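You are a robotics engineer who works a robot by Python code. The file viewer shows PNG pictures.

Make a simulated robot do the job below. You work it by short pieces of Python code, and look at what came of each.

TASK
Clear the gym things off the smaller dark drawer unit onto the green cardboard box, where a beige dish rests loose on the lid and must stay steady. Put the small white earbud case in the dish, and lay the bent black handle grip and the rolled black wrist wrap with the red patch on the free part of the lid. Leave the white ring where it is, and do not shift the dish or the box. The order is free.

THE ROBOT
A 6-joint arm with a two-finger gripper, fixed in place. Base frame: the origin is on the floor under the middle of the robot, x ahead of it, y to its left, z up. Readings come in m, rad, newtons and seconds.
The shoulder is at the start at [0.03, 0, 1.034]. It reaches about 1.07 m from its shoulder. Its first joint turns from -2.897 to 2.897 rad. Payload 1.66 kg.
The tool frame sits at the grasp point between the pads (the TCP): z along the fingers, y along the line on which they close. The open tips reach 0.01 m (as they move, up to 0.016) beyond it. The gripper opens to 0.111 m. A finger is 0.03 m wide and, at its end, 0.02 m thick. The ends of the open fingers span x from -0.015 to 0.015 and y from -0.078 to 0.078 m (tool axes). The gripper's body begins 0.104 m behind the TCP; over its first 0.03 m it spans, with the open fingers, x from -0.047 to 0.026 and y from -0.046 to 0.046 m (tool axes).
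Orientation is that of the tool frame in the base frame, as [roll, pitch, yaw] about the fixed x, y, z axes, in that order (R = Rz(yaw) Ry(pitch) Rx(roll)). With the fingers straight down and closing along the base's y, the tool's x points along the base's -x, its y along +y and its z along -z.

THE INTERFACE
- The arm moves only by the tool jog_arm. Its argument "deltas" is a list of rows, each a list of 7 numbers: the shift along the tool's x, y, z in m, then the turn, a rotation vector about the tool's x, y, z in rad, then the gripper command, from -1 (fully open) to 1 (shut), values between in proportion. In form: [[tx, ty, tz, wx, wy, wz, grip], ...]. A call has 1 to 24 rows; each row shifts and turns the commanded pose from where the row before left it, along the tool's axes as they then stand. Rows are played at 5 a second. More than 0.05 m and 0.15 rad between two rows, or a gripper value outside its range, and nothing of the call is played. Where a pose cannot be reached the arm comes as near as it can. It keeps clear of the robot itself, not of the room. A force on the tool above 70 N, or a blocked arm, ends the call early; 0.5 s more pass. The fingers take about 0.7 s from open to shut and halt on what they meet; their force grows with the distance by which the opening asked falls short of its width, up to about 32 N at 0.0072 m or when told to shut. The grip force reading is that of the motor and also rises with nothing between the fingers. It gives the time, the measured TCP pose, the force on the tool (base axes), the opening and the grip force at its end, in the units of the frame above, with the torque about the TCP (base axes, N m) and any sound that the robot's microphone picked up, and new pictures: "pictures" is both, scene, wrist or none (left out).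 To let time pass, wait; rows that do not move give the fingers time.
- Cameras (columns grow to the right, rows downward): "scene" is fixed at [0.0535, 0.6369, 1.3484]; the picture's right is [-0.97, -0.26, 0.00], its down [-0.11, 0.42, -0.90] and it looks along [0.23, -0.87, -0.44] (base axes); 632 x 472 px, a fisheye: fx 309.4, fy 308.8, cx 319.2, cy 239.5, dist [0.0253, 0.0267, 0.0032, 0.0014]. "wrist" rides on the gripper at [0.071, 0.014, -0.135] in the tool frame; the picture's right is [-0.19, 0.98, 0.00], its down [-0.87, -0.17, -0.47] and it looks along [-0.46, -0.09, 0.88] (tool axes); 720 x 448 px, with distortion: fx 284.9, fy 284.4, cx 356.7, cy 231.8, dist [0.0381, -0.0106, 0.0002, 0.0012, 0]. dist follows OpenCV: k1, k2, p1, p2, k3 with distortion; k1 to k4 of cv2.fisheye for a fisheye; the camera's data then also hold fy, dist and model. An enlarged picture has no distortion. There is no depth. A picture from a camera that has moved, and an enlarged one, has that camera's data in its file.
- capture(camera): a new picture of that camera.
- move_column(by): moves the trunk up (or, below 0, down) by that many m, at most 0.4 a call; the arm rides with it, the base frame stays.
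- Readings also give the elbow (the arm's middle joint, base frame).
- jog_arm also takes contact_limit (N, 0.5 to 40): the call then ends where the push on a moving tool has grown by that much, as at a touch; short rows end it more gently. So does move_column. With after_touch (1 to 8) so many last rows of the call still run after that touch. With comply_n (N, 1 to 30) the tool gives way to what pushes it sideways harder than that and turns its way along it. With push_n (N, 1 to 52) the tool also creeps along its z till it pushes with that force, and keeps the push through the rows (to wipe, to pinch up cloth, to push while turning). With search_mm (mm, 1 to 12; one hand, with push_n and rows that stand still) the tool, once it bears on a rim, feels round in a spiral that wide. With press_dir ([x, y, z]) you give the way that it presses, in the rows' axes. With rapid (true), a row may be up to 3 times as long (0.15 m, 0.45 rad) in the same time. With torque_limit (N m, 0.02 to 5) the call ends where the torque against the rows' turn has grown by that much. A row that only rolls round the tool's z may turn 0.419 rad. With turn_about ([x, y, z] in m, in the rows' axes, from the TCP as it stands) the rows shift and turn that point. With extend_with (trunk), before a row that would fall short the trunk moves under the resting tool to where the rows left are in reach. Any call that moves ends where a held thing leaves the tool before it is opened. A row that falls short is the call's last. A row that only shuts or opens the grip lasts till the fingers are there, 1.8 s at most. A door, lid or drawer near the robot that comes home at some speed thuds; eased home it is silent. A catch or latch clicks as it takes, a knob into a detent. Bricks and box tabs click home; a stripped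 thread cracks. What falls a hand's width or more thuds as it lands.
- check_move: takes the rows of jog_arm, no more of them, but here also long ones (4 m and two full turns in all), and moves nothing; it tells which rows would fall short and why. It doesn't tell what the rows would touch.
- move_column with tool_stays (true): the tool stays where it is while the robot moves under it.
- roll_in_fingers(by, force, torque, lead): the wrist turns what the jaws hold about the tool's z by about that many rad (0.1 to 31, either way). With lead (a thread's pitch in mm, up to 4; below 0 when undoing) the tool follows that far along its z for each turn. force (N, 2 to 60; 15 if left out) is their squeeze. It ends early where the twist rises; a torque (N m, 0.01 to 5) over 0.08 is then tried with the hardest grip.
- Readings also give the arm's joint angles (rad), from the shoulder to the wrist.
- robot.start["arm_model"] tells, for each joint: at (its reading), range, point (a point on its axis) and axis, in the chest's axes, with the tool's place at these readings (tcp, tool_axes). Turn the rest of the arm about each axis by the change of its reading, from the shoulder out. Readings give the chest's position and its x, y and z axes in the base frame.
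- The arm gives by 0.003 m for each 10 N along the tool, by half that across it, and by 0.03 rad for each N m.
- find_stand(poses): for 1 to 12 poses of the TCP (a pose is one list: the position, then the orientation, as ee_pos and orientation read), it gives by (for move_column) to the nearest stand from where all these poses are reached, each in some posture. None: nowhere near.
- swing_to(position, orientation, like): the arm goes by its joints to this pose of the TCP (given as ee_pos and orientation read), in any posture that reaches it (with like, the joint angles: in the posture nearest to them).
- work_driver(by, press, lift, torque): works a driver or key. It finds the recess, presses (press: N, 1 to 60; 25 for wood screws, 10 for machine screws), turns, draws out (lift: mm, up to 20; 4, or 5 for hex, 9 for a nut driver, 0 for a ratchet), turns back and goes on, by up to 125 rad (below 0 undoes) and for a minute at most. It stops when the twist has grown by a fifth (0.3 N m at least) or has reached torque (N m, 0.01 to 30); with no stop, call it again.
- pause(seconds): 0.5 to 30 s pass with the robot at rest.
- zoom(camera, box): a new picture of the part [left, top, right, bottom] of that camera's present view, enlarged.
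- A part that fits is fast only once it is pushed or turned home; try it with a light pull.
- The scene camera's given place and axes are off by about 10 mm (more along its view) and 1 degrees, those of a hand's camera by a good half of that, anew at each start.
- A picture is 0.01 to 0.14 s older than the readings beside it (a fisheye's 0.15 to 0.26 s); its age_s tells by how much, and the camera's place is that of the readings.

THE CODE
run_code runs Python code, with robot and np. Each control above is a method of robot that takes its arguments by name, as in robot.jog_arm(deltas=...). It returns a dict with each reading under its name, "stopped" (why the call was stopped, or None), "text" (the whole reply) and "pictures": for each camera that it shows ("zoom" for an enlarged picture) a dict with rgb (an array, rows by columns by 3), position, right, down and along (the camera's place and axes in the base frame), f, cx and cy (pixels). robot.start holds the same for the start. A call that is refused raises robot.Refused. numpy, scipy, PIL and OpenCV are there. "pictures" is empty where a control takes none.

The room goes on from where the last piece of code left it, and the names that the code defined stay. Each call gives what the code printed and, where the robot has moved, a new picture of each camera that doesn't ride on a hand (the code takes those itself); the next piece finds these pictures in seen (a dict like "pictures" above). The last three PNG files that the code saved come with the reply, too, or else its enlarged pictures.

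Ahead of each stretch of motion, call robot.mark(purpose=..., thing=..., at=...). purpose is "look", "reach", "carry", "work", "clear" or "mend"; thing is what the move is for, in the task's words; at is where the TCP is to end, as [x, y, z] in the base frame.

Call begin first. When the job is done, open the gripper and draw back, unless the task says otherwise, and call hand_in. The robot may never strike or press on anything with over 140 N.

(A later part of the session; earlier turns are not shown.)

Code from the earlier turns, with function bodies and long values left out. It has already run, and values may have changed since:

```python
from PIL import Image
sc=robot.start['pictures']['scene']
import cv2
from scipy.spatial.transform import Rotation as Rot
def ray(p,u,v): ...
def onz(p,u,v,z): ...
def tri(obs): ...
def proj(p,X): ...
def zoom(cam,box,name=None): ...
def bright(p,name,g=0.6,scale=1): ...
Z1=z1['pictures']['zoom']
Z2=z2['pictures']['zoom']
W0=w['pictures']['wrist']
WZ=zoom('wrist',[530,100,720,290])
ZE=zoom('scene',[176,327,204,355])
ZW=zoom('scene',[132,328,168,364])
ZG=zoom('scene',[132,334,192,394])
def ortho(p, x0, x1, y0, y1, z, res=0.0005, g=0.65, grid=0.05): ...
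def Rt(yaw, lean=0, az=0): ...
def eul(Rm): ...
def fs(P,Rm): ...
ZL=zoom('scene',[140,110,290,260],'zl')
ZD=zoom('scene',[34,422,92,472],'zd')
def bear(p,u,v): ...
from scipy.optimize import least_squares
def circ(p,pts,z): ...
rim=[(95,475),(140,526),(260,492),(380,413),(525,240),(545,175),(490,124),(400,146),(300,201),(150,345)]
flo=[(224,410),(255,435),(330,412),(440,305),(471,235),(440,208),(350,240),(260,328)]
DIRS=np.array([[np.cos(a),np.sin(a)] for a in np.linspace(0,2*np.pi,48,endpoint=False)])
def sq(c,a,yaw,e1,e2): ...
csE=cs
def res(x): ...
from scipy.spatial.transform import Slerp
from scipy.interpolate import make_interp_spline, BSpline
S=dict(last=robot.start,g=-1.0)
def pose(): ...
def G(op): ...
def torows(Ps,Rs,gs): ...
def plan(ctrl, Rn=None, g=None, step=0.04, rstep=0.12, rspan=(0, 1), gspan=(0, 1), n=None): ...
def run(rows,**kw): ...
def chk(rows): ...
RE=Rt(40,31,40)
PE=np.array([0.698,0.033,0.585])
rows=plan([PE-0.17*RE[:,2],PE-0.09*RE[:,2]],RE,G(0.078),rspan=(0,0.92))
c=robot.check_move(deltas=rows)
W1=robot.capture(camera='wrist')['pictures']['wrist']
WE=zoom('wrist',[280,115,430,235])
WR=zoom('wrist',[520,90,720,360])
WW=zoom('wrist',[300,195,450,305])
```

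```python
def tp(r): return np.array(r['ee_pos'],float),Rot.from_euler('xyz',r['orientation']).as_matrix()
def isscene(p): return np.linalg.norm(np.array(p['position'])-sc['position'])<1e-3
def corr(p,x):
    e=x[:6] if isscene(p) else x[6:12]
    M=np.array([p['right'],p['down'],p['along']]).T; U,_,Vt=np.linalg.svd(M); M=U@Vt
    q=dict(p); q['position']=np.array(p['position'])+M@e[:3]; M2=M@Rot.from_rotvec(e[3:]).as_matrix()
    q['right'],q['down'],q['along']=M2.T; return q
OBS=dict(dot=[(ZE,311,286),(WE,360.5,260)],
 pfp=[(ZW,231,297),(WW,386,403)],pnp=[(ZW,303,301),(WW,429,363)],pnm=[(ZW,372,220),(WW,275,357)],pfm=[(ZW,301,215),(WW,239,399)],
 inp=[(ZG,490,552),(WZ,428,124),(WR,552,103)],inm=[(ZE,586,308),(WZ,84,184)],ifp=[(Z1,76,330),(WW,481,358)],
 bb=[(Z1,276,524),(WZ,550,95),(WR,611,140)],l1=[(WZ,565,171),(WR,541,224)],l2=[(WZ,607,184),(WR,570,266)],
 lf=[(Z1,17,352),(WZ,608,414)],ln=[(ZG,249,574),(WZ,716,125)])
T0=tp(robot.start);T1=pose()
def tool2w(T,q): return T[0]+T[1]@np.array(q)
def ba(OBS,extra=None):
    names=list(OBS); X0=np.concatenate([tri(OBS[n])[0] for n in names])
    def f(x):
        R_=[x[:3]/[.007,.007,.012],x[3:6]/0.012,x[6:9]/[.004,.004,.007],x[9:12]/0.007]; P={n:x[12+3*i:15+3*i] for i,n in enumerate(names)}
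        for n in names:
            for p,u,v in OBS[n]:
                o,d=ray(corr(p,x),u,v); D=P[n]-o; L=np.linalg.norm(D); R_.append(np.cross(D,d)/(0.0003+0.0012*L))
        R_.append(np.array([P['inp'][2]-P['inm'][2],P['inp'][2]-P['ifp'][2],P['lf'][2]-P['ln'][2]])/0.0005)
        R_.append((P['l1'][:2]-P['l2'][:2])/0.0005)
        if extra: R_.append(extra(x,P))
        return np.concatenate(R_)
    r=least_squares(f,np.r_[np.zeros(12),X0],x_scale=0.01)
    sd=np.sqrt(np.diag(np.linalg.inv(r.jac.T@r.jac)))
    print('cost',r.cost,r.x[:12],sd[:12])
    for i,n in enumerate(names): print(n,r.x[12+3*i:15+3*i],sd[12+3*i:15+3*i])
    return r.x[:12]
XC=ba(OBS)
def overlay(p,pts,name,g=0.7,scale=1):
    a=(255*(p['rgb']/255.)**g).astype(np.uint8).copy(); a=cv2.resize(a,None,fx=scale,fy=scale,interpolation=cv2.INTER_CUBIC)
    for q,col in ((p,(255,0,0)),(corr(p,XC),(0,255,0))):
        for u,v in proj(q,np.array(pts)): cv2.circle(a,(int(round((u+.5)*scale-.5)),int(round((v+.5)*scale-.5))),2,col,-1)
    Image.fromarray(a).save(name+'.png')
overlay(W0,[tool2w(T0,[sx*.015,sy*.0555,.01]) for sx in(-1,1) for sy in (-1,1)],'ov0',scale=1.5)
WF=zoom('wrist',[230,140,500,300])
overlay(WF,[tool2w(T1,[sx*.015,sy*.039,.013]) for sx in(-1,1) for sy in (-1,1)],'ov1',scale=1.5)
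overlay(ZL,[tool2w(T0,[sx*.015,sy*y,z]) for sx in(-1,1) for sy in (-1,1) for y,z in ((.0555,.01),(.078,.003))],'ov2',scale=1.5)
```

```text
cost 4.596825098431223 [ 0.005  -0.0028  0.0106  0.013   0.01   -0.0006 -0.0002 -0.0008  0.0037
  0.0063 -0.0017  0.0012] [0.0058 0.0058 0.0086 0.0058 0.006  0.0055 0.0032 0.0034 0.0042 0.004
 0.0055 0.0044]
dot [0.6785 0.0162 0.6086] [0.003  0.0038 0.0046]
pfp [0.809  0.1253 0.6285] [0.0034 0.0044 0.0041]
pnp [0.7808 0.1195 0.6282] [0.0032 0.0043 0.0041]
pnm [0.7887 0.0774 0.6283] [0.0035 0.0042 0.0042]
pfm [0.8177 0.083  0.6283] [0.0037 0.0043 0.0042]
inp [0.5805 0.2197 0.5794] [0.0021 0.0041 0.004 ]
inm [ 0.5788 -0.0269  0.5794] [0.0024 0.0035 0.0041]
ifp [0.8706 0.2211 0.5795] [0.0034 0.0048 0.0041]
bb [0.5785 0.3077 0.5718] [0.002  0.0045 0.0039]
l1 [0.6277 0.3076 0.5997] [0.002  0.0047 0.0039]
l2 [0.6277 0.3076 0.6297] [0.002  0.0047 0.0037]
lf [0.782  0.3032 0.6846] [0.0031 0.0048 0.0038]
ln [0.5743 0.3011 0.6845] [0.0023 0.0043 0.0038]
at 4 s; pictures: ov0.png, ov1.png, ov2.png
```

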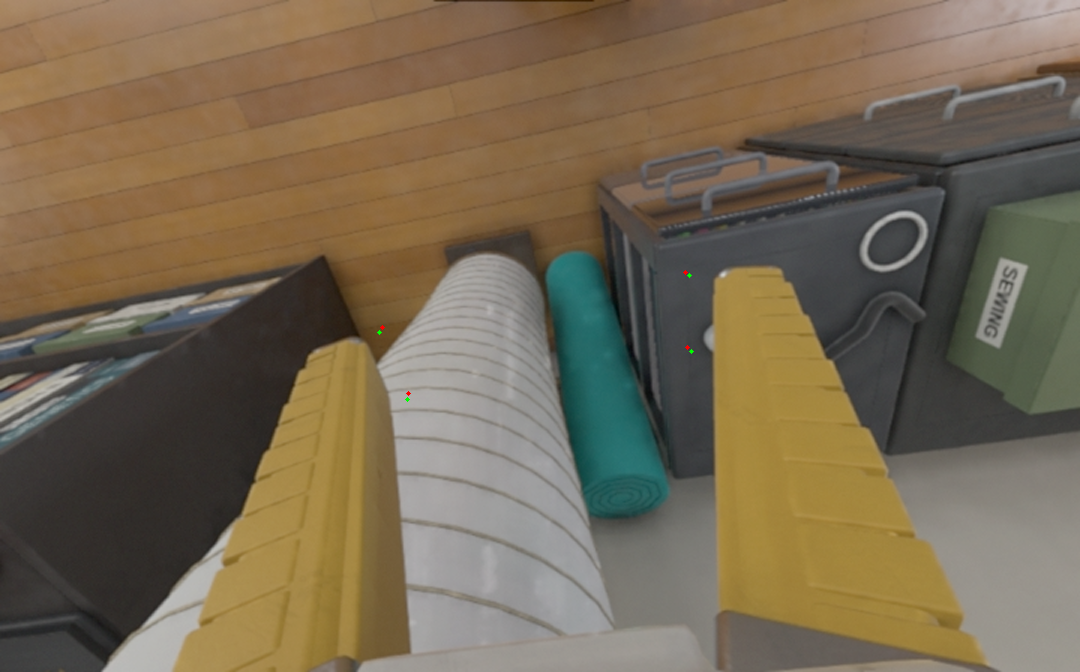

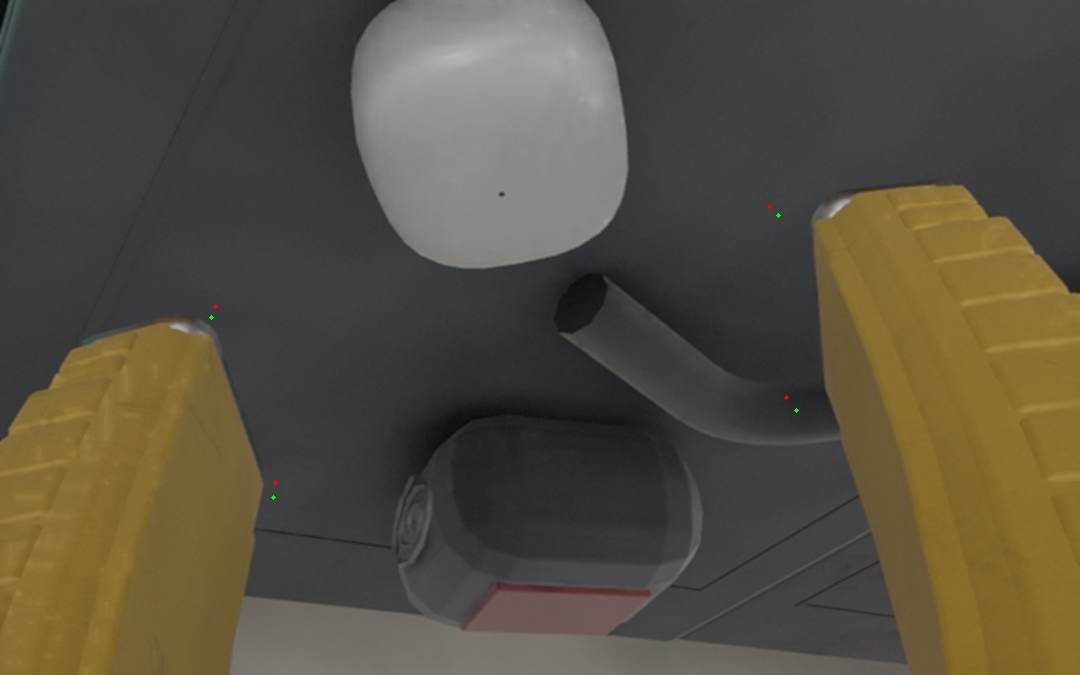

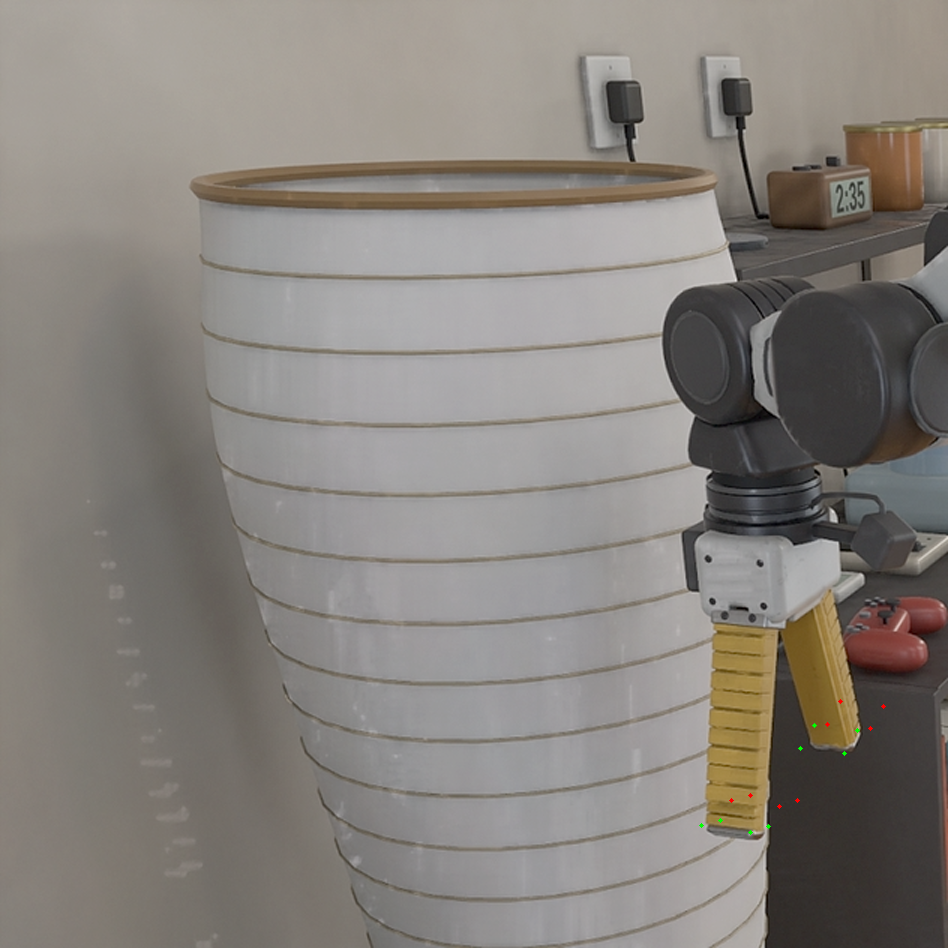

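```python
ZF=zoom('scene',[176,286,226,350])
overlay(ZF,[tool2w(T1,[sx*.015,sy*y,z]) for sx in(-1,1) for sy in (-1,1) for y,z in ((.044,.013),(.062,.008))],'ov2',scale=1.5)
g=cv2.cvtColor(WE['rgb'],cv2.COLOR_RGB2GRAY); m=np.zeros_like(g); m[40:332,210:490]=(g[40:332,210:490]>60)
csE2=max(cv2.findContours(m,cv2.RETR_EXTERNAL,cv2.CHAIN_APPROX_NONE)[0],key=len)[:,0].astype(float)
def fitE(XC):
    a,b=corr(ZE,XC),corr(WE,XC)
    def res(x):
        P=sq(x[:3],x[3:6],x[6],x[7],x[8])
        return np.r_[(proj(a,P)@DIRS.T).max(0)-(csE@DIRS.T).max(0),(proj(b,P)@DIRS.T).max(0)-(csE2@DIRS.T).max(0)]
    r=least_squares(res,[0.675,0.01,0.594,0.03,0.023,0.013,0.8,0.6,0.6],x_scale=[.01]*6+[.3]*3); print(r.x,np.degrees(r.x[6]),r.cost); return r.x
xe=fitE(XC)
Image.fromarray(ortho(corr(WE,XC),0.62,0.76,-0.05,0.09,0.595,0.00025,grid=0.02)).save('o1.png')
```

```text
[0.6779 0.0156 0.5956 0.0274 0.0224 0.0117 0.6892 0.4621 0.7152] 39.487935660994985 110.68073611970371
at 4 s; pictures: ov2.png, o1.png
```

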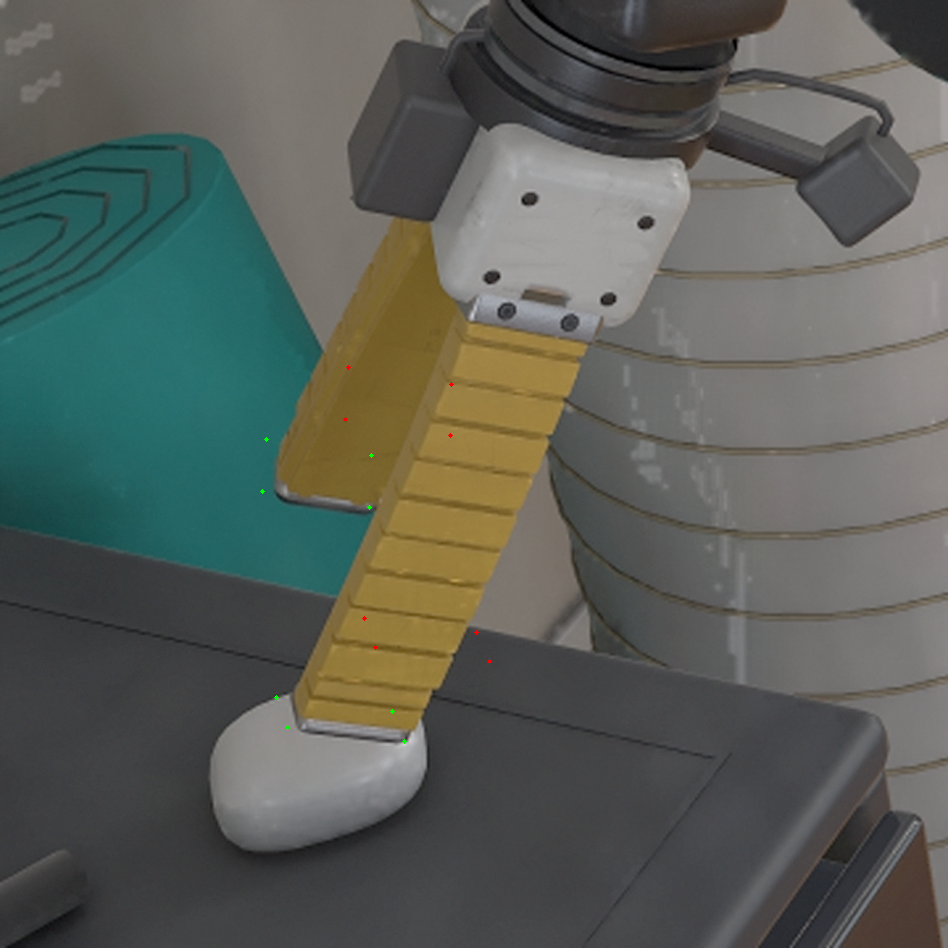

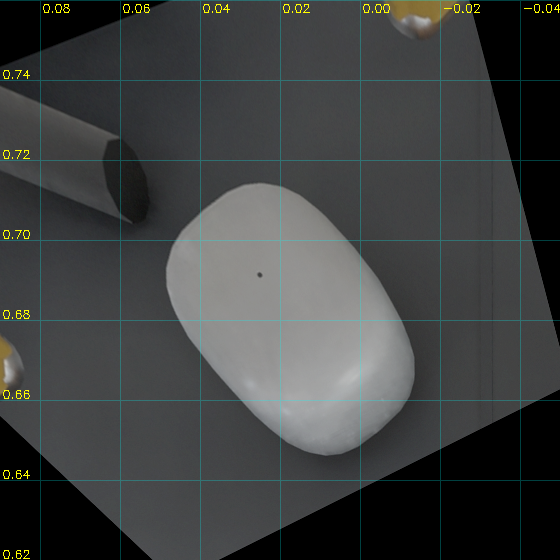

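```python
def s15(u,v): return ((u+.5)/1.5-.5,(v+.5)/1.5-.5)
def intool(T,p,u,v):
    o,d=ray(p,u,v); return T[1].T@(o-T[0]),T[1].T@d
def extra(x,P):
    out=[]
    # finger tip centre (outer edge) seen by the scene camera
    for T,p,uv,q in ((T0,ZL,(736,833),(0,.078,.005)),(T1,ZF,(355,733),(0,.062,.009))):
        o,d=intool(T,corr(p,x),*s15(*uv)); X=o+d*(q[1]-o[1])/d[1]; out+=[(X[0]-q[0])/0.001,(X[2]-q[2])/0.002]
    # body screws: same point in both pictures
    Xs=[]
    for T,p,uv in ((T0,ZL,(735.75,582)),(T1,ZF,(568.5,248.75))):
        o,d=intool(T,corr(p,x),*s15(*uv)); Xs.append(o+d*(0.044-o[1])/d[1])
    out+=list((Xs[0]-Xs[1])/0.001)
    return np.array(out)
XC=ba(OBS,extra); xe=fitE(XC)
```

```text
cost 8.811197288533624 [ 0.004  -0.0028  0.0084  0.0148  0.0068 -0.0045 -0.0004  0.0011  0.0066
  0.0065  0.0039 -0.0008] [0.0045 0.0052 0.0034 0.0052 0.0052 0.0025 0.0024 0.0021 0.0024 0.0039
 0.0034 0.0041]
dot [0.6812 0.0187 0.6086] [0.0021 0.0019 0.0026]
pfp [0.8113 0.1288 0.6285] [0.0025 0.0021 0.0021]
pnp [0.7832 0.1228 0.6282] [0.0024 0.002  0.0021]
pnm [0.7913 0.0807 0.6283] [0.0026 0.002  0.0022]
pfm [0.8203 0.0865 0.6283] [0.0027 0.0021 0.0022]
inp [0.5819 0.2219 0.5796] [0.0016 0.0017 0.0018]
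inm [ 0.5812 -0.0251  0.5796] [0.0014 0.0017 0.0018]
ifp [0.8722 0.2249 0.5796] [0.0025 0.0022 0.0018]
bb [0.5794 0.3101 0.572 ] [0.0017 0.0018 0.0017]
l1 [0.6286 0.3094 0.6003] [0.0017 0.0029 0.0019]
l2 [0.6286 0.3094 0.6303] [0.0017 0.0029 0.0018]
lf [0.7839 0.3068 0.6843] [0.0025 0.0019 0.0019]
ln [0.5757 0.3036 0.6842] [0.0019 0.0018 0.0019]
[0.6806 0.0181 0.5957 0.0275 0.0224 0.0113 0.6943 0.4344 0.7157] 39.7833086766418 128.03311039133516
at 4 s; pictures: none, as the robot has not moved
```

```python
PE=np.array([0.680,0.0175,0.609])
robot.mark(purpose='reach',thing='small white earbud case',at=PE.tolist())
rows=plan([PE],RE,G(0.064),step=0.02)
r=run(rows,contact_limit=6)
W2=robot.capture(camera='wrist')['pictures']['wrist']; bright(W2,'w2',0.75,1.5)
ZF2=zoom('scene',[170,315,215,360]); bright(ZF2,'zf2',0.7)
```

```text
time_s: 6.6
ee_pos: [0.6786, 0.0173, 0.6082]
orientation: [3.139, 0.543, -2.452]
wrist_force: [-0.2, 1.0, -0.1]
torque: [-0.03, -0.01, -0.02]
opening: 0.0636
finger_force: 1.1
joint angles: [0.119, 1.168, 0.0, 2.82, 0.412, 1.208, -0.887]
elbow: [0.3729, -0.0397, 1.1507]
joints allow a turn about the tool's z of: [3.84, -2.094]
trunk travel left (down, up): [-0.001, 0.589]
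chest position: [0.0001, -0.0006, 1.0034]
chest axes: [[1.0, 0.0, 0.0], [0.0, 1.0, 0.0], [0.0, 0.0, 1.0]]
at 7 s; pictures: scene, w2.png, zf2.png
```

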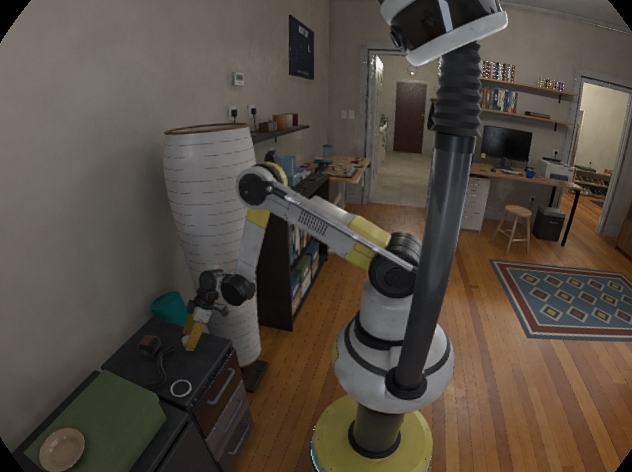

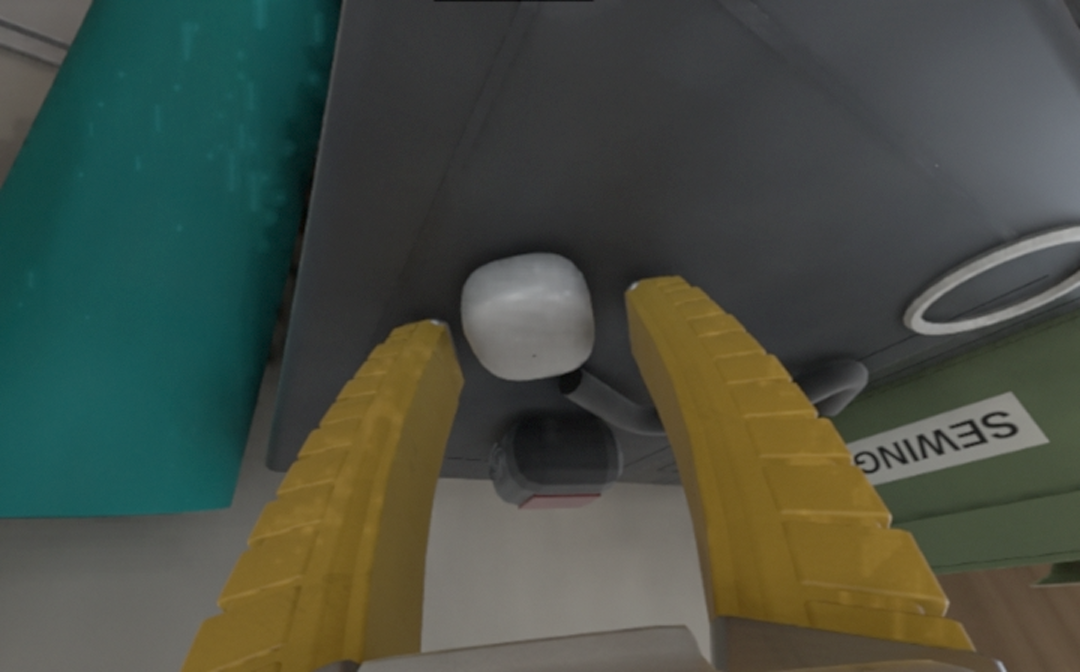

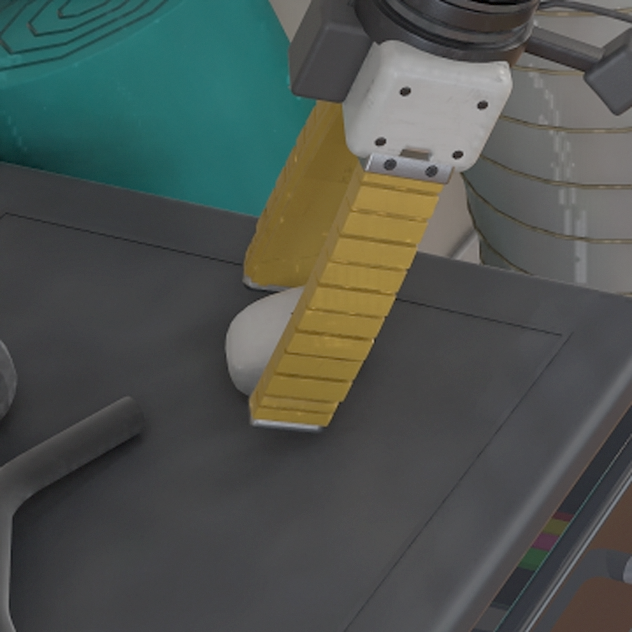

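```python
T2=pose()
WE2=zoom('wrist',[260,150,450,270]); bright(WE2,'we',0.8)
WR2=zoom('wrist',[600,240,720,420]); bright(WR2,'wr',0.8)
g=cv2.GaussianBlur(cv2.cvtColor(WE2['rgb'],cv2.COLOR_RGB2GRAY),(3,3),0)
u0,v0=proj(corr(WE2,XC),[0.6812,0.0187,0.6086])[0].astype(int); sub=g[v0-18:v0+18,u0-18:u0+18]; iv,iu=np.unravel_index(sub.argmin(),sub.shape); print(u0,v0,u0-18+iu,v0-18+iv)
OBS['dot'].append((WE2,u0-18+iu,v0-18+iv))
XC2=ba(OBS,extra)
```

```text
361 318 365 326
cost 9.67805376557051 [ 0.0035 -0.0035  0.0086  0.0142  0.0073 -0.0047 -0.0006  0.0007  0.0079
  0.0054  0.0049 -0.0004] [0.0045 0.0052 0.0034 0.0051 0.0052 0.0025 0.0024 0.002  0.0022 0.0038
 0.0033 0.004 ]
dot [0.6806 0.0186 0.6097] [0.002  0.0019 0.0024]
pfp [0.8112 0.1287 0.6283] [0.0025 0.0021 0.002 ]
pnp [0.7831 0.1227 0.628 ] [0.0023 0.002  0.002 ]
pnm [0.7911 0.0807 0.6281] [0.0025 0.002  0.0022]
pfm [0.82   0.0865 0.6281] [0.0027 0.0021 0.0022]
inp [0.5826 0.2216 0.5794] [0.0016 0.0017 0.0017]
inm [ 0.5816 -0.0252  0.5795] [0.0014 0.0017 0.0018]
ifp [0.8722 0.2249 0.5795] [0.0025 0.0022 0.0018]
bb [0.58   0.3099 0.5718] [0.0016 0.0018 0.0017]
l1 [0.6291 0.3092 0.6001] [0.0017 0.0029 0.0019]
l2 [0.6291 0.3092 0.63  ] [0.0017 0.0029 0.0018]
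lf [0.7842 0.3065 0.684 ] [0.0024 0.0019 0.0019]
ln [0.5762 0.3033 0.6839] [0.0019 0.0017 0.0019]
at 7 s; pictures: we.png, wr.png
```

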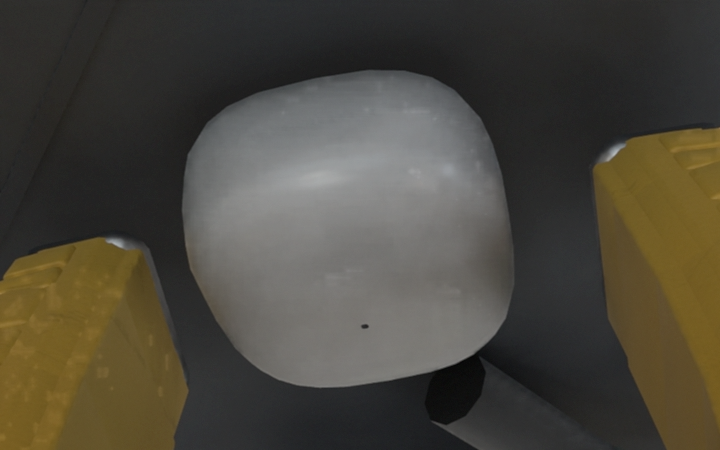

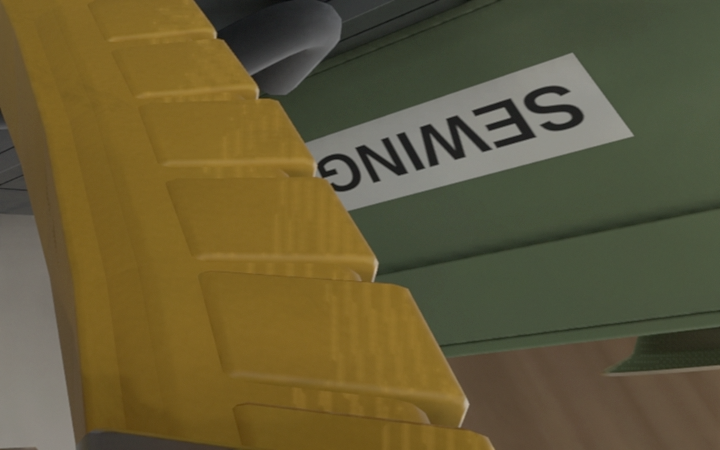

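```python
XC=XC2
r=run([[0,-0.0015,0,0,0,0,G(0.050)],[0,0,0,0,0,0,G(0.036)],[0,0,0,0,0,0,G(0.036)]])
W3=robot.capture(camera='wrist')['pictures']['wrist']; bright(W3,'w3',0.75,1.5)
for z in (0.687,0.69,0.70,0.705): print(z,circ(corr(ZD,XC),rim,z),circ(corr(ZD,XC),flo,z))
def atdist(p,u,v,c):
    o,d=ray(corr(p,XC),u,v); t=((np.array(c)-o[:2])@d[:2])/(d[:2]@d[:2]); return o+t*d
print(atdist(WR2,604,375,(0.69,0.56)),atdist(WR2,636,338,(0.69,0.56)),atdist(WR2,632,357,(0.69,0.56)),atdist(WR,579,433,(0.69,0.56)),atdist(WR,600,409,(0.69,0.56)))
```

```text
time_s: 8.1
ee_pos: [0.6805, 0.0157, 0.61]
orientation: [3.139, 0.543, -2.452]
wrist_force: [0.4, 0.0, 2.8]
mean force: [0.06, 0.23, 2.96]
torque: [0.0, 0.01, 0.01]
opening: 0.0414
finger_force: 16.3
joint angles: [0.12, 1.166, 0.0, 2.819, 0.414, 1.208, -0.888]
elbow: [0.3715, -0.0421, 1.1517]
joints allow a turn about the tool's z of: [3.84, -2.094]
trunk travel left (down, up): [-0.001, 0.589]
chest position: [-0.0001, -0.0006, 1.0034]
chest axes: [[1.0, 0.0, 0.0002], [0.0, 1.0, 0.0], [-0.0002, 0.0, 1.0]]
0.687 (array([0.6949, 0.5587, 0.0619]), np.float64(0.000838433125141369)) (array([0.6836, 0.5598, 0.0346]), np.float64(0.0017301051017985791))
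0.69 (array([0.692 , 0.559 , 0.0616]), np.float64(0.0008346263808647267)) (array([0.6807, 0.5601, 0.0344]), np.float64(0.0017222498926363489))
0.7 (array([0.6823, 0.5601, 0.0607]), np.float64(0.0008219372329846056)) (array([0.6712, 0.5611, 0.0339]), np.float64(0.0016960658622527935))
0.705 (array([0.6774, 0.5606, 0.0602]), np.float64(0.0008155926591875695)) (array([0.6664, 0.5616, 0.0336]), np.float64(0.0016829738469769998))
[0.7344 0.5482 0.7036] [0.715  0.5542 0.6886] [0.7206 0.5526 0.6969] [0.7353 0.5472 0.7021] [0.7137 0.5542 0.686 ]
at 8 s; pictures: scene, w3.png
```

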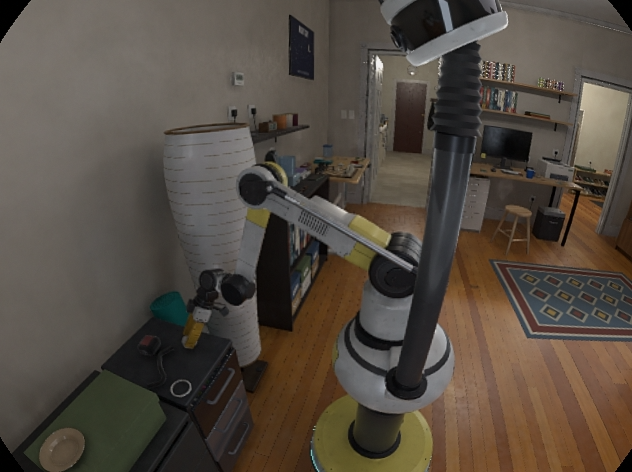

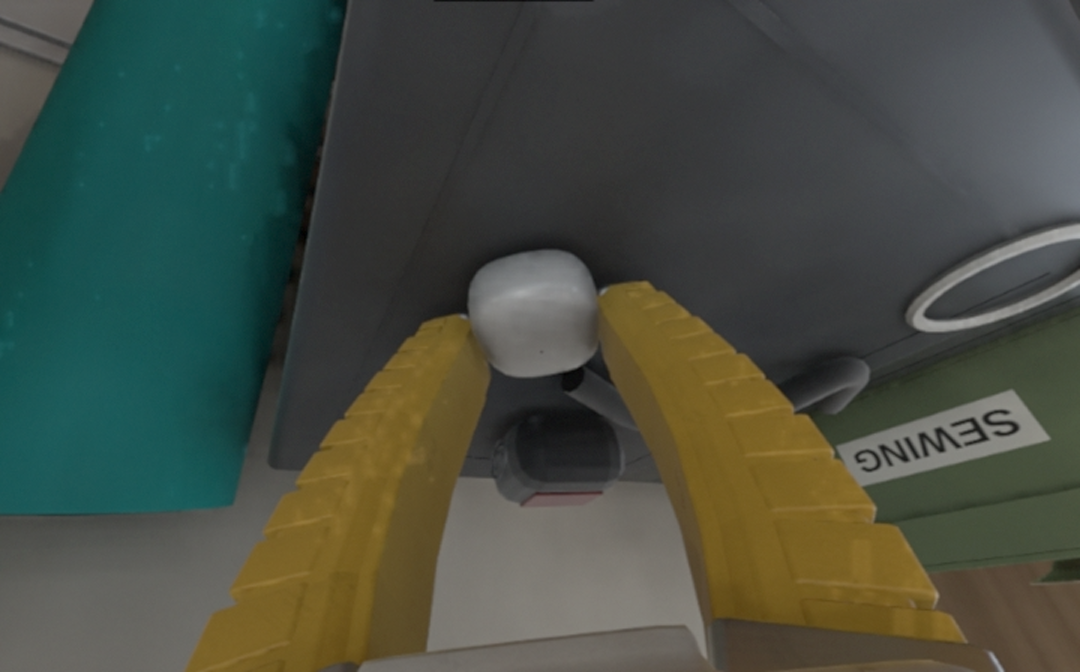

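```python
RD=Rt(40,31,40); PD=np.array([0.680,0.560,0.718])
robot.mark(purpose='carry',thing='small white earbud case',at=PD.tolist())
rows=plan([[0.676,0.014,0.72],[0.675,0.22,0.80],[0.678,0.54,0.80],[0.680,0.560,0.752]],RD)
chk(rows); r=run(rows)
W4=robot.capture(camera='wrist')['pictures']['wrist']; bright(W4,'w4',0.75,1.5)
WD=zoom('wrist',[230,70,490,260]); bright(WD,'wd',0.8)
ZD2=zoom('scene',[34,405,100,472],'zd')
```

```text
19 rows: every row is in reach
time_s: 12.4
ee_pos: [0.6763, 0.5595, 0.7492]
orientation: [-3.138, 0.544, -2.44]
wrist_force: [-0.2, 0.5, -0.1]
torque: [0.01, -0.04, -0.03]
opening: 0.0406
finger_force: 15.5
joint angles: [-0.717, 1.145, 0.0, 2.173, -0.014, 1.026, 0.021]
elbow: [0.2856, 0.2236, 1.1615]
joints allow a turn about the tool's z of: [2.967, -2.967]
trunk travel left (down, up): [-0.001, 0.589]
chest position: [-0.0, -0.0007, 1.0034]
chest axes: [[1.0, 0.0001, 0.0001], [-0.0001, 1.0, 0.0001], [-0.0001, -0.0001, 1.0]]
at 12 s; pictures: scene, w4.png, wd.png, zd.png
```

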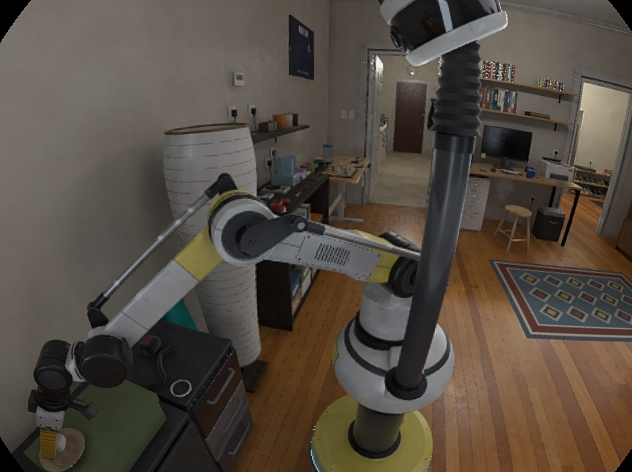

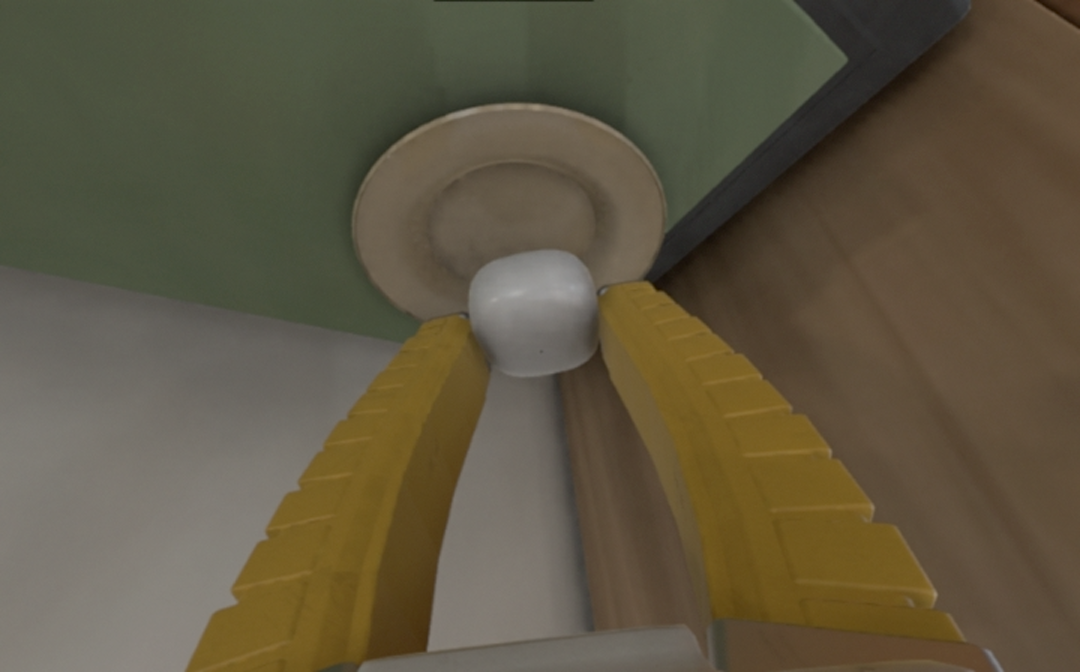

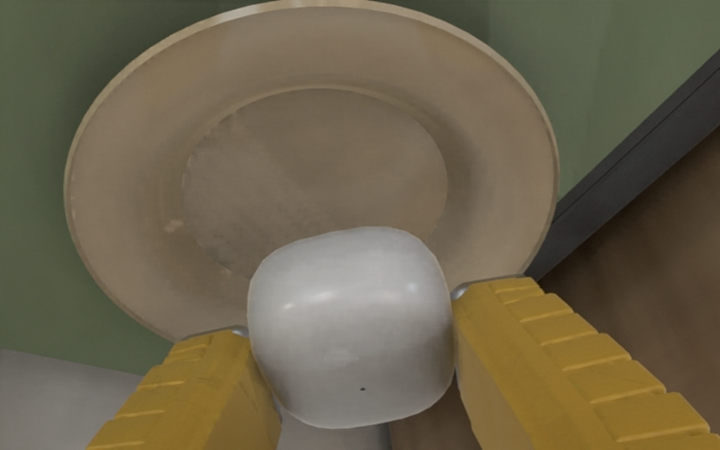

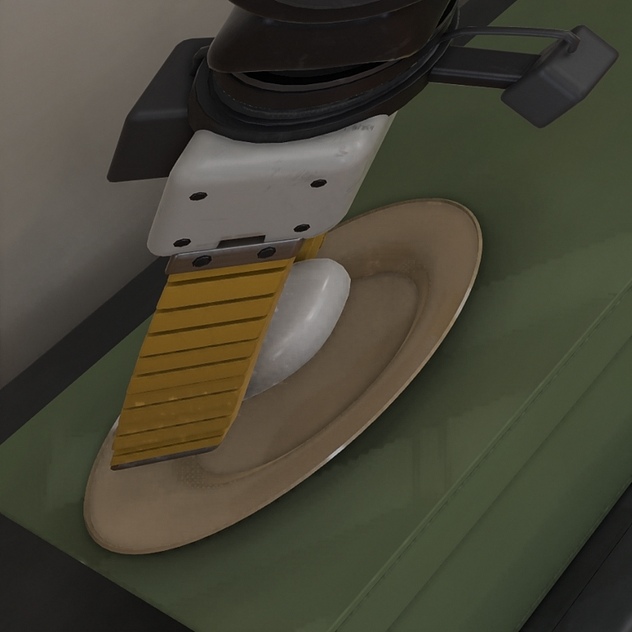

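```python
T4=pose()
rimw=[(64,195),(85,118),(150,45),(240,8),(400,7),(490,50),(545,115),(560,175),(545,237),(80,258),(130,316)]
flow=[(183,195),(200,140),(250,101),(320,88),(400,110),(440,150),(447,190),(200,243)]
for z in (0.686,0.69,0.694,0.698,0.702,0.706): print(z,'rim',circ(corr(ZD,XC),rim,z)[0],circ(corr(WD,XC),rimw,z)[0],'floor',circ(corr(ZD,XC),flo,z)[0],circ(corr(WD,XC),flow,z)[0])
print(onz(corr(W4,XC),*s15(848,60),0.684))
for T,p,uv in ((T0,ZL,s15(735.75,582)),(T1,ZF,s15(568.5,248.75)),(T4,ZD2,(250,212.5))):
    o,d=intool(T,corr(p,XC),*uv); print(o,d,o+d*(0.044-o[1])/d[1])
o,d=intool(T4,corr(ZD2,XC),166,458); print(o+d*(0.04-o[1])/d[1])
```

```text
0.686 rim [0.6959 0.5586 0.062 ] [0.6946 0.5664 0.0679] floor [0.6846 0.5597 0.0346] [0.6839 0.5599 0.0354]
0.69 rim [0.692  0.559  0.0616] [0.691  0.5641 0.0659] floor [0.6807 0.5601 0.0344] [0.6806 0.5578 0.0343]
0.694 rim [0.6881 0.5595 0.0612] [0.6875 0.5619 0.0639] floor [0.6769 0.5605 0.0342] [0.6774 0.5557 0.0333]
0.698 rim [0.6842 0.5599 0.0609] [0.6839 0.5596 0.0619] floor [0.6731 0.5609 0.034 ] [0.6741 0.5537 0.0323]
0.702 rim [0.6803 0.5603 0.0605] [0.6803 0.5574 0.06  ] floor [0.6693 0.5613 0.0338] [0.6709 0.5516 0.0312]
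0.706 rim [0.6764 0.5607 0.0601] [0.6768 0.5551 0.058 ] floor [0.6655 0.5617 0.0336] [0.6676 0.5495 0.0302]
[0.5756 0.6215 0.684 ]
[ 0.4083  0.8157 -0.3938] [-0.4498 -0.8457  0.2871] [-0.0021  0.044  -0.1318]
[-0.296   0.8726 -0.6222] [ 0.2935 -0.8227  0.4868] [-0.0005  0.044  -0.132 ]
[ 0.0605  0.4516 -0.7378] [-0.0873 -0.552   0.8292] [-0.0039  0.044  -0.1256]
[-0.003   0.04    0.0212]
at 12 s; pictures: none, as the robot has not moved
```

```python
PD=np.array([0.681,0.558,0.7155])
robot.mark(purpose='carry',thing='small white earbud case',at=PD.tolist())
Ps=[np.array([0.679,0.5587,0.742])]+[np.array([0.681,0.558,z]) for z in (0.733,0.727,0.724,0.722,0.7205,0.719,0.7178,0.7166,0.7155)]
r=run(torows(Ps,[RD]*len(Ps),[S['g']]*len(Ps)),contact_limit=1.5)
WD=zoom('wrist',[200,100,520,300]); bright(WD,'wd',0.8)
ZD3=zoom('scene',[34,422,92,472],'zd')
```

```text
time_s: 14.8
ee_pos: [0.6817, 0.5582, 0.7196]
orientation: [-3.14, 0.536, -2.442]
wrist_force: [0.0, -0.8, -0.1]
torque: [-0.03, 0.02, 0.01]
opening: 0.0406
finger_force: 15.7
joint angles: [-0.71, 1.208, 0.0, 2.196, -0.005, 1.035, 0.012]
elbow: [0.2921, 0.228, 1.1382]
joints allow a turn about the tool's z of: [2.967, -2.967]
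trunk travel left (down, up): [-0.001, 0.589]
chest position: [0.0001, -0.0006, 1.0034]
chest axes: [[1.0, 0.0, 0.0], [0.0, 1.0, 0.0], [0.0, 0.0, 1.0]]
stopped in row 8: the force on the tool changed by as much as was asked; the commanded pose now lies on the row's line, as far along as the tool got
at 15 s; pictures: scene, wd.png, zd.png
```

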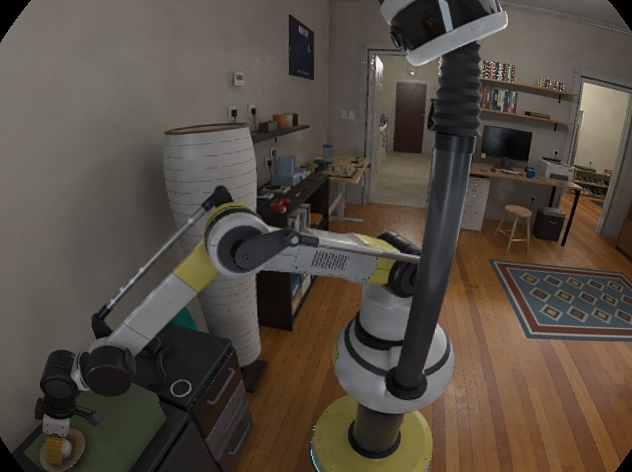

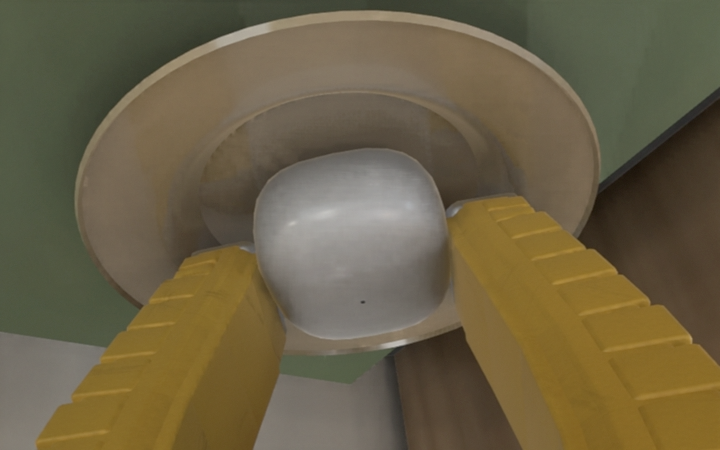

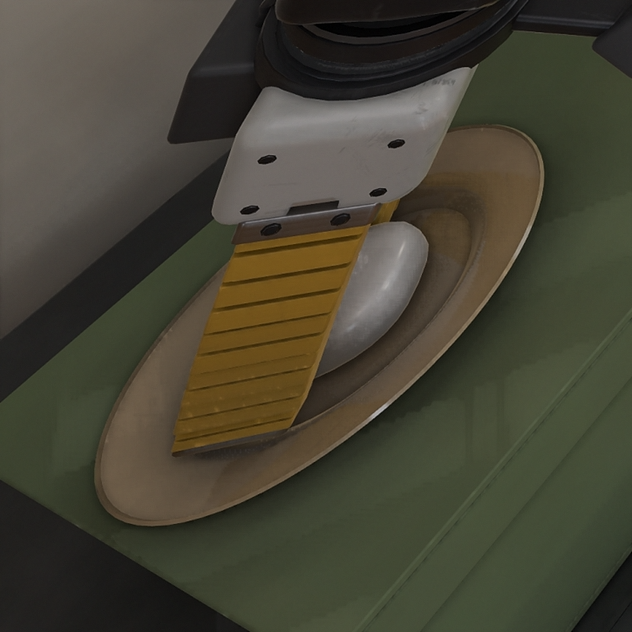

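```python
p,Rm=pose()
robot.mark(purpose='clear',thing='small white earbud case',at=(p+[-0.005,-0.004,0.035]).tolist())
Ps=[p+np.array(d) for d in ([0,0,0],[0,0,0.0005],[0,0,0.001],[0,0,0.002],[0,0,0.004],[0,0,0.009],[-0.002,-0.0015,0.02],[-0.005,-0.004,0.035])]
gs=[G(o) for o in (0.046,0.049,0.049,0.052,0.055,0.058,0.058,0.058)]
r=run(torows(Ps,[Rm]*len(Ps),gs))
W5=robot.capture(camera='wrist')['pictures']['wrist']; bright(W5,'w5',0.75,1.5)
ZD3=zoom('scene',[34,422,92,472],'zd')
Image.fromarray(ortho(corr(Z1,XC),0.52,0.93,-0.08,0.33,0.592,0.0005)).save('o1.png')
```

```text
time_s: 17.3
ee_pos: [0.6755, 0.5567, 0.754]
orientation: [-3.14, 0.536, -2.442]
wrist_force: [-0.5, 0.9, -0.7]
torque: [-0.02, -0.03, -0.02]
opening: 0.0588
finger_force: 1.6
joint angles: [-0.712, 1.129, 0.0, 2.168, -0.007, 1.035, 0.014]
elbow: [0.2854, 0.2229, 1.1608]
joints allow a turn about the tool's z of: [2.967, -2.967]
trunk travel left (down, up): [-0.001, 0.589]
chest position: [0.0002, -0.0005, 1.0034]
chest axes: [[1.0, 0.0, -0.0001], [0.0, 1.0, -0.0001], [0.0001, 0.0001, 1.0]]
at 17 s; pictures: scene, w5.png, zd.png, o1.png
```

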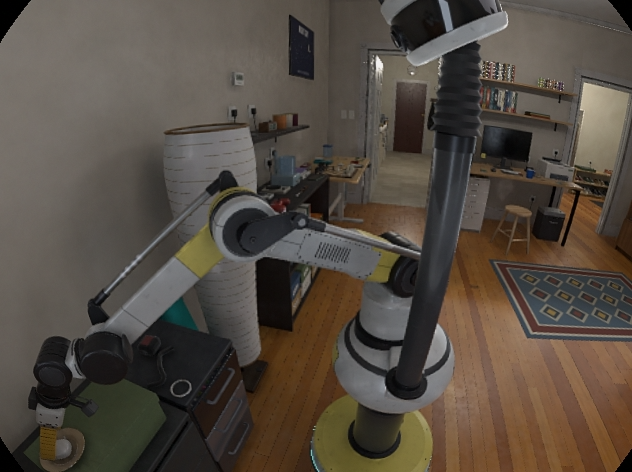

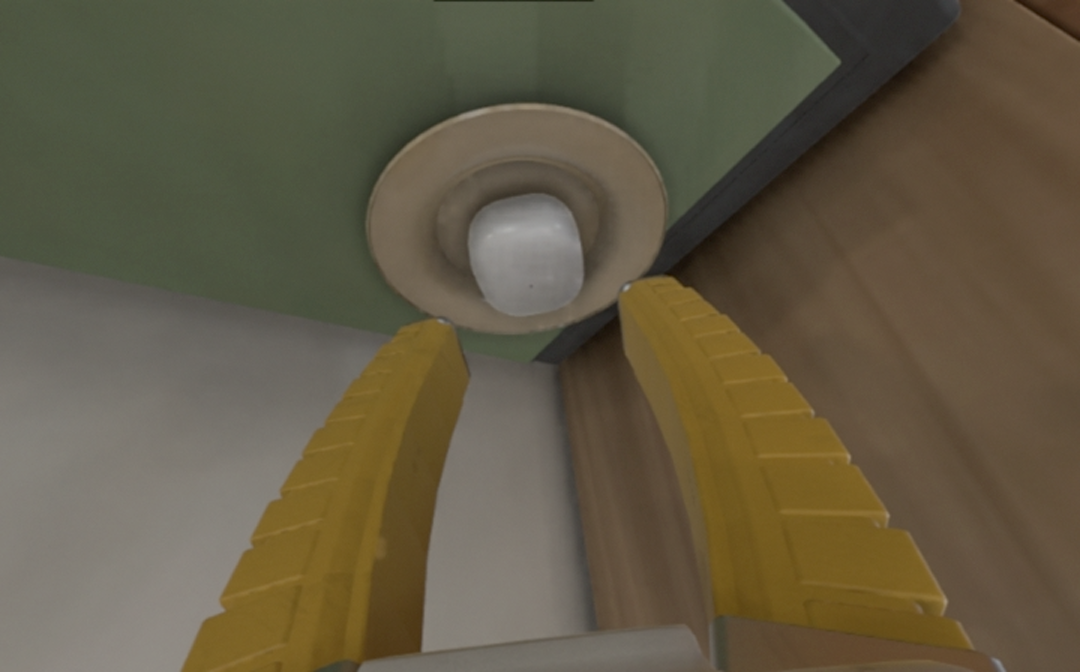

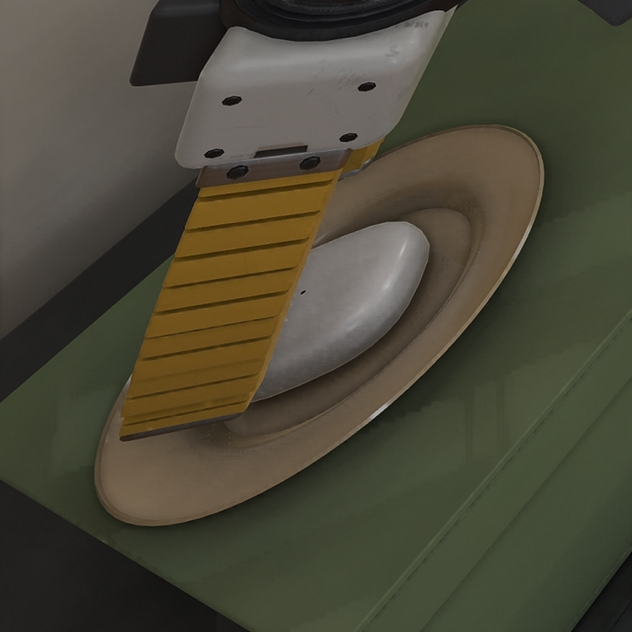

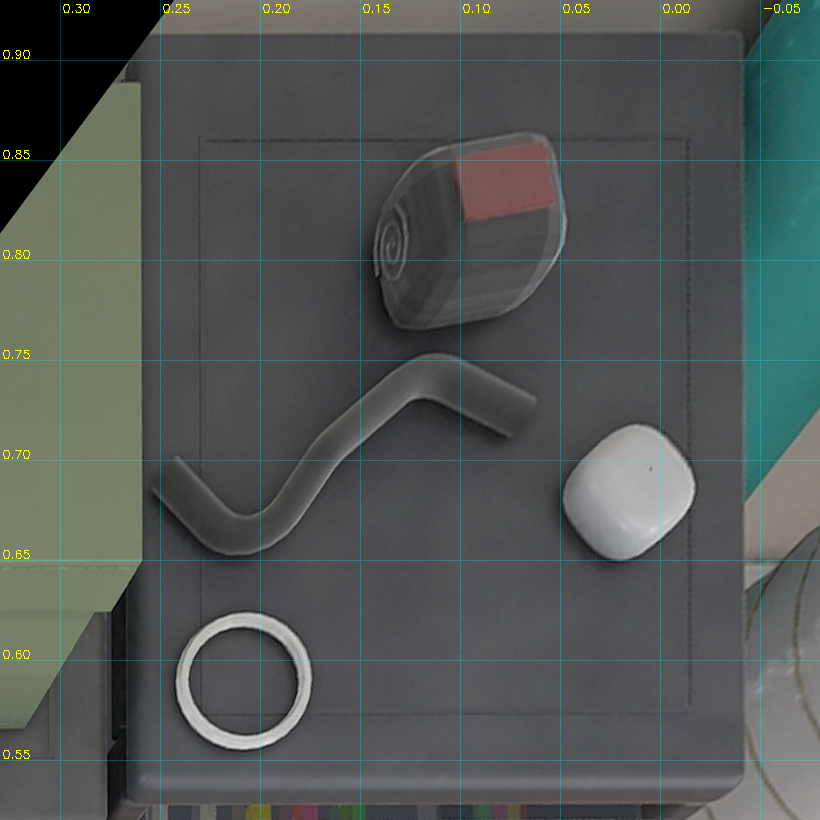

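```python
C_=lambda p:corr(p,XC)
print('endA',tri([(C_(WW),360,69),(C_(ZG),462,141)])); print('endE',tri([(C_(WZ),446,263),(C_(ZG),176,518)]))
clS=np.array([(462,141),(410,168),(360,194),(335,213),(326,240),(323,285),(322,325),(333,365),(345,400),(338,437),(315,465),(280,480),(230,498),(176,518)],float)
clW=np.array([(305,322),(330,303),(353,287),(366,268),(378,248),(392,236),(405,235),(420,243),(432,253),(446,263)],float)
clR=np.array([(132,203),(160,221),(185,239),(205,247),(235,249)],float)
def dens(c): 
    t=np.linspace(0,len(c)-1,120); return np.c_[np.interp(t,range(len(c)),c[:,0]),np.interp(t,range(len(c)),c[:,1])]
for z in (0.592,):
    print(np.array([onz(C_(ZG),*q,z) for q in clS])); print(np.array([onz(C_(WZ),*q,z) for q in clW])); print(np.array([onz(C_(WR),*q,z) for q in clR]))
a=ortho(C_(ZG),0.62,0.88,0.03,0.29,0.592,0.0005); b=ortho(C_(WZ),0.62,0.88,0.03,0.29,0.592,0.0005)
Image.fromarray(np.hstack([a,b])).save('o1.png')
sW=np.array([(192,335),(203,308),(230,277),(262,238),(285,217),(310,209),(395,212),(420,221),(437,248),(440,275),(430,297),(365,378),(345,395),(315,402),(240,400),(210,388),(196,362)],float)
wW=np.array([(175,335),(178,270),(205,230),(225,203),(250,186),(285,181),(420,195),(450,210),(472,240),(483,280),(478,315),(460,340),(410,388),(380,402),(240,398),(210,385),(188,368)],float)
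def res(x):
    u,v=np.meshgrid(np.linspace(-np.pi,np.pi,90),np.linspace(-np.pi/2,np.pi/2,61)); f=lambda x,e:np.sign(x)*np.abs(x)**e
    P=np.c_[(x[3]*f(np.sin(v),x[7])).ravel(),(x[4]*f(np.cos(v),x[7])*f(np.cos(u),x[8])).ravel(),(x[5]*f(np.cos(v),x[7])*f(np.sin(u),x[8])).ravel()]@Rot.from_euler('z',x[6]).as_matrix().T+x[:3]
    return np.r_[(proj(C_(ZW),P)@DIRS.T).max(0)-(sW@DIRS.T).max(0),(proj(C_(WW),P)@DIRS.T).max(0)-(wW@DIRS.T).max(0)]
r=least_squares(res,[0.80,0.105,0.605,0.038,0.03,0.022,1.77,0.6,1],x_scale=[.01]*6+[.3]*3); xw=r.x; print(xw,np.degrees(xw[6]),r.cost)
print([onz(C_(Z2),*uv,0.684) for uv in ((207,268),(548,72),(463,47))])
```

```text
endA (array([0.7226, 0.0664, 0.5894]), [0.0005751852224620362, 0.0005751852224620494])
endE (array([0.6945, 0.2478, 0.5911]), [0.0002985138945950979, 0.0002985138945951872])
[[0.7195 0.0687 0.592 ]
 [0.7307 0.0876 0.592 ]
 [0.7411 0.1053 0.592 ]
 [0.7438 0.1166 0.592 ]
 [0.7366 0.1294 0.592 ]
 [0.7203 0.1486 0.592 ]
 [0.7057 0.1647 0.592 ]
 [0.6871 0.179  0.592 ]
 [0.6705 0.1908 0.592 ]
 [0.6608 0.2049 0.592 ]
 [0.6603 0.217  0.592 ]
 [0.6682 0.2256 0.592 ]
 [0.6805 0.2365 0.592 ]
 [0.6934 0.2483 0.592 ]]
[[0.728  0.1452 0.592 ]
 [0.7137 0.1629 0.592 ]
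 [0.7023 0.1789 0.592 ]
 [0.6869 0.1864 0.592 ]
 [0.6709 0.1927 0.592 ]
 [0.6626 0.2016 0.592 ]
 [0.6636 0.2112 0.592 ]
 [0.6727 0.2238 0.592 ]
 [0.6833 0.2347 0.592 ]
 [0.6943 0.2472 0.592 ]]
[[0.7213 0.064  0.592 ]
 [0.7294 0.0883 0.592 ]
 [0.7394 0.1146 0.592 ]
 [0.7422 0.1329 0.592 ]
 [0.7369 0.1535 0.592 ]]
[0.8009 0.1048 0.6038 0.0381 0.0358 0.024  1.7632 0.5811 0.6908] 101.02344775074303 149.4777429809184
[array([0.7838, 0.6248, 0.684 ]), array([0.5774, 0.3046, 0.684 ]), array([0.7849, 0.3064, 0.684 ])]
at 17 s; pictures: o1.png
```

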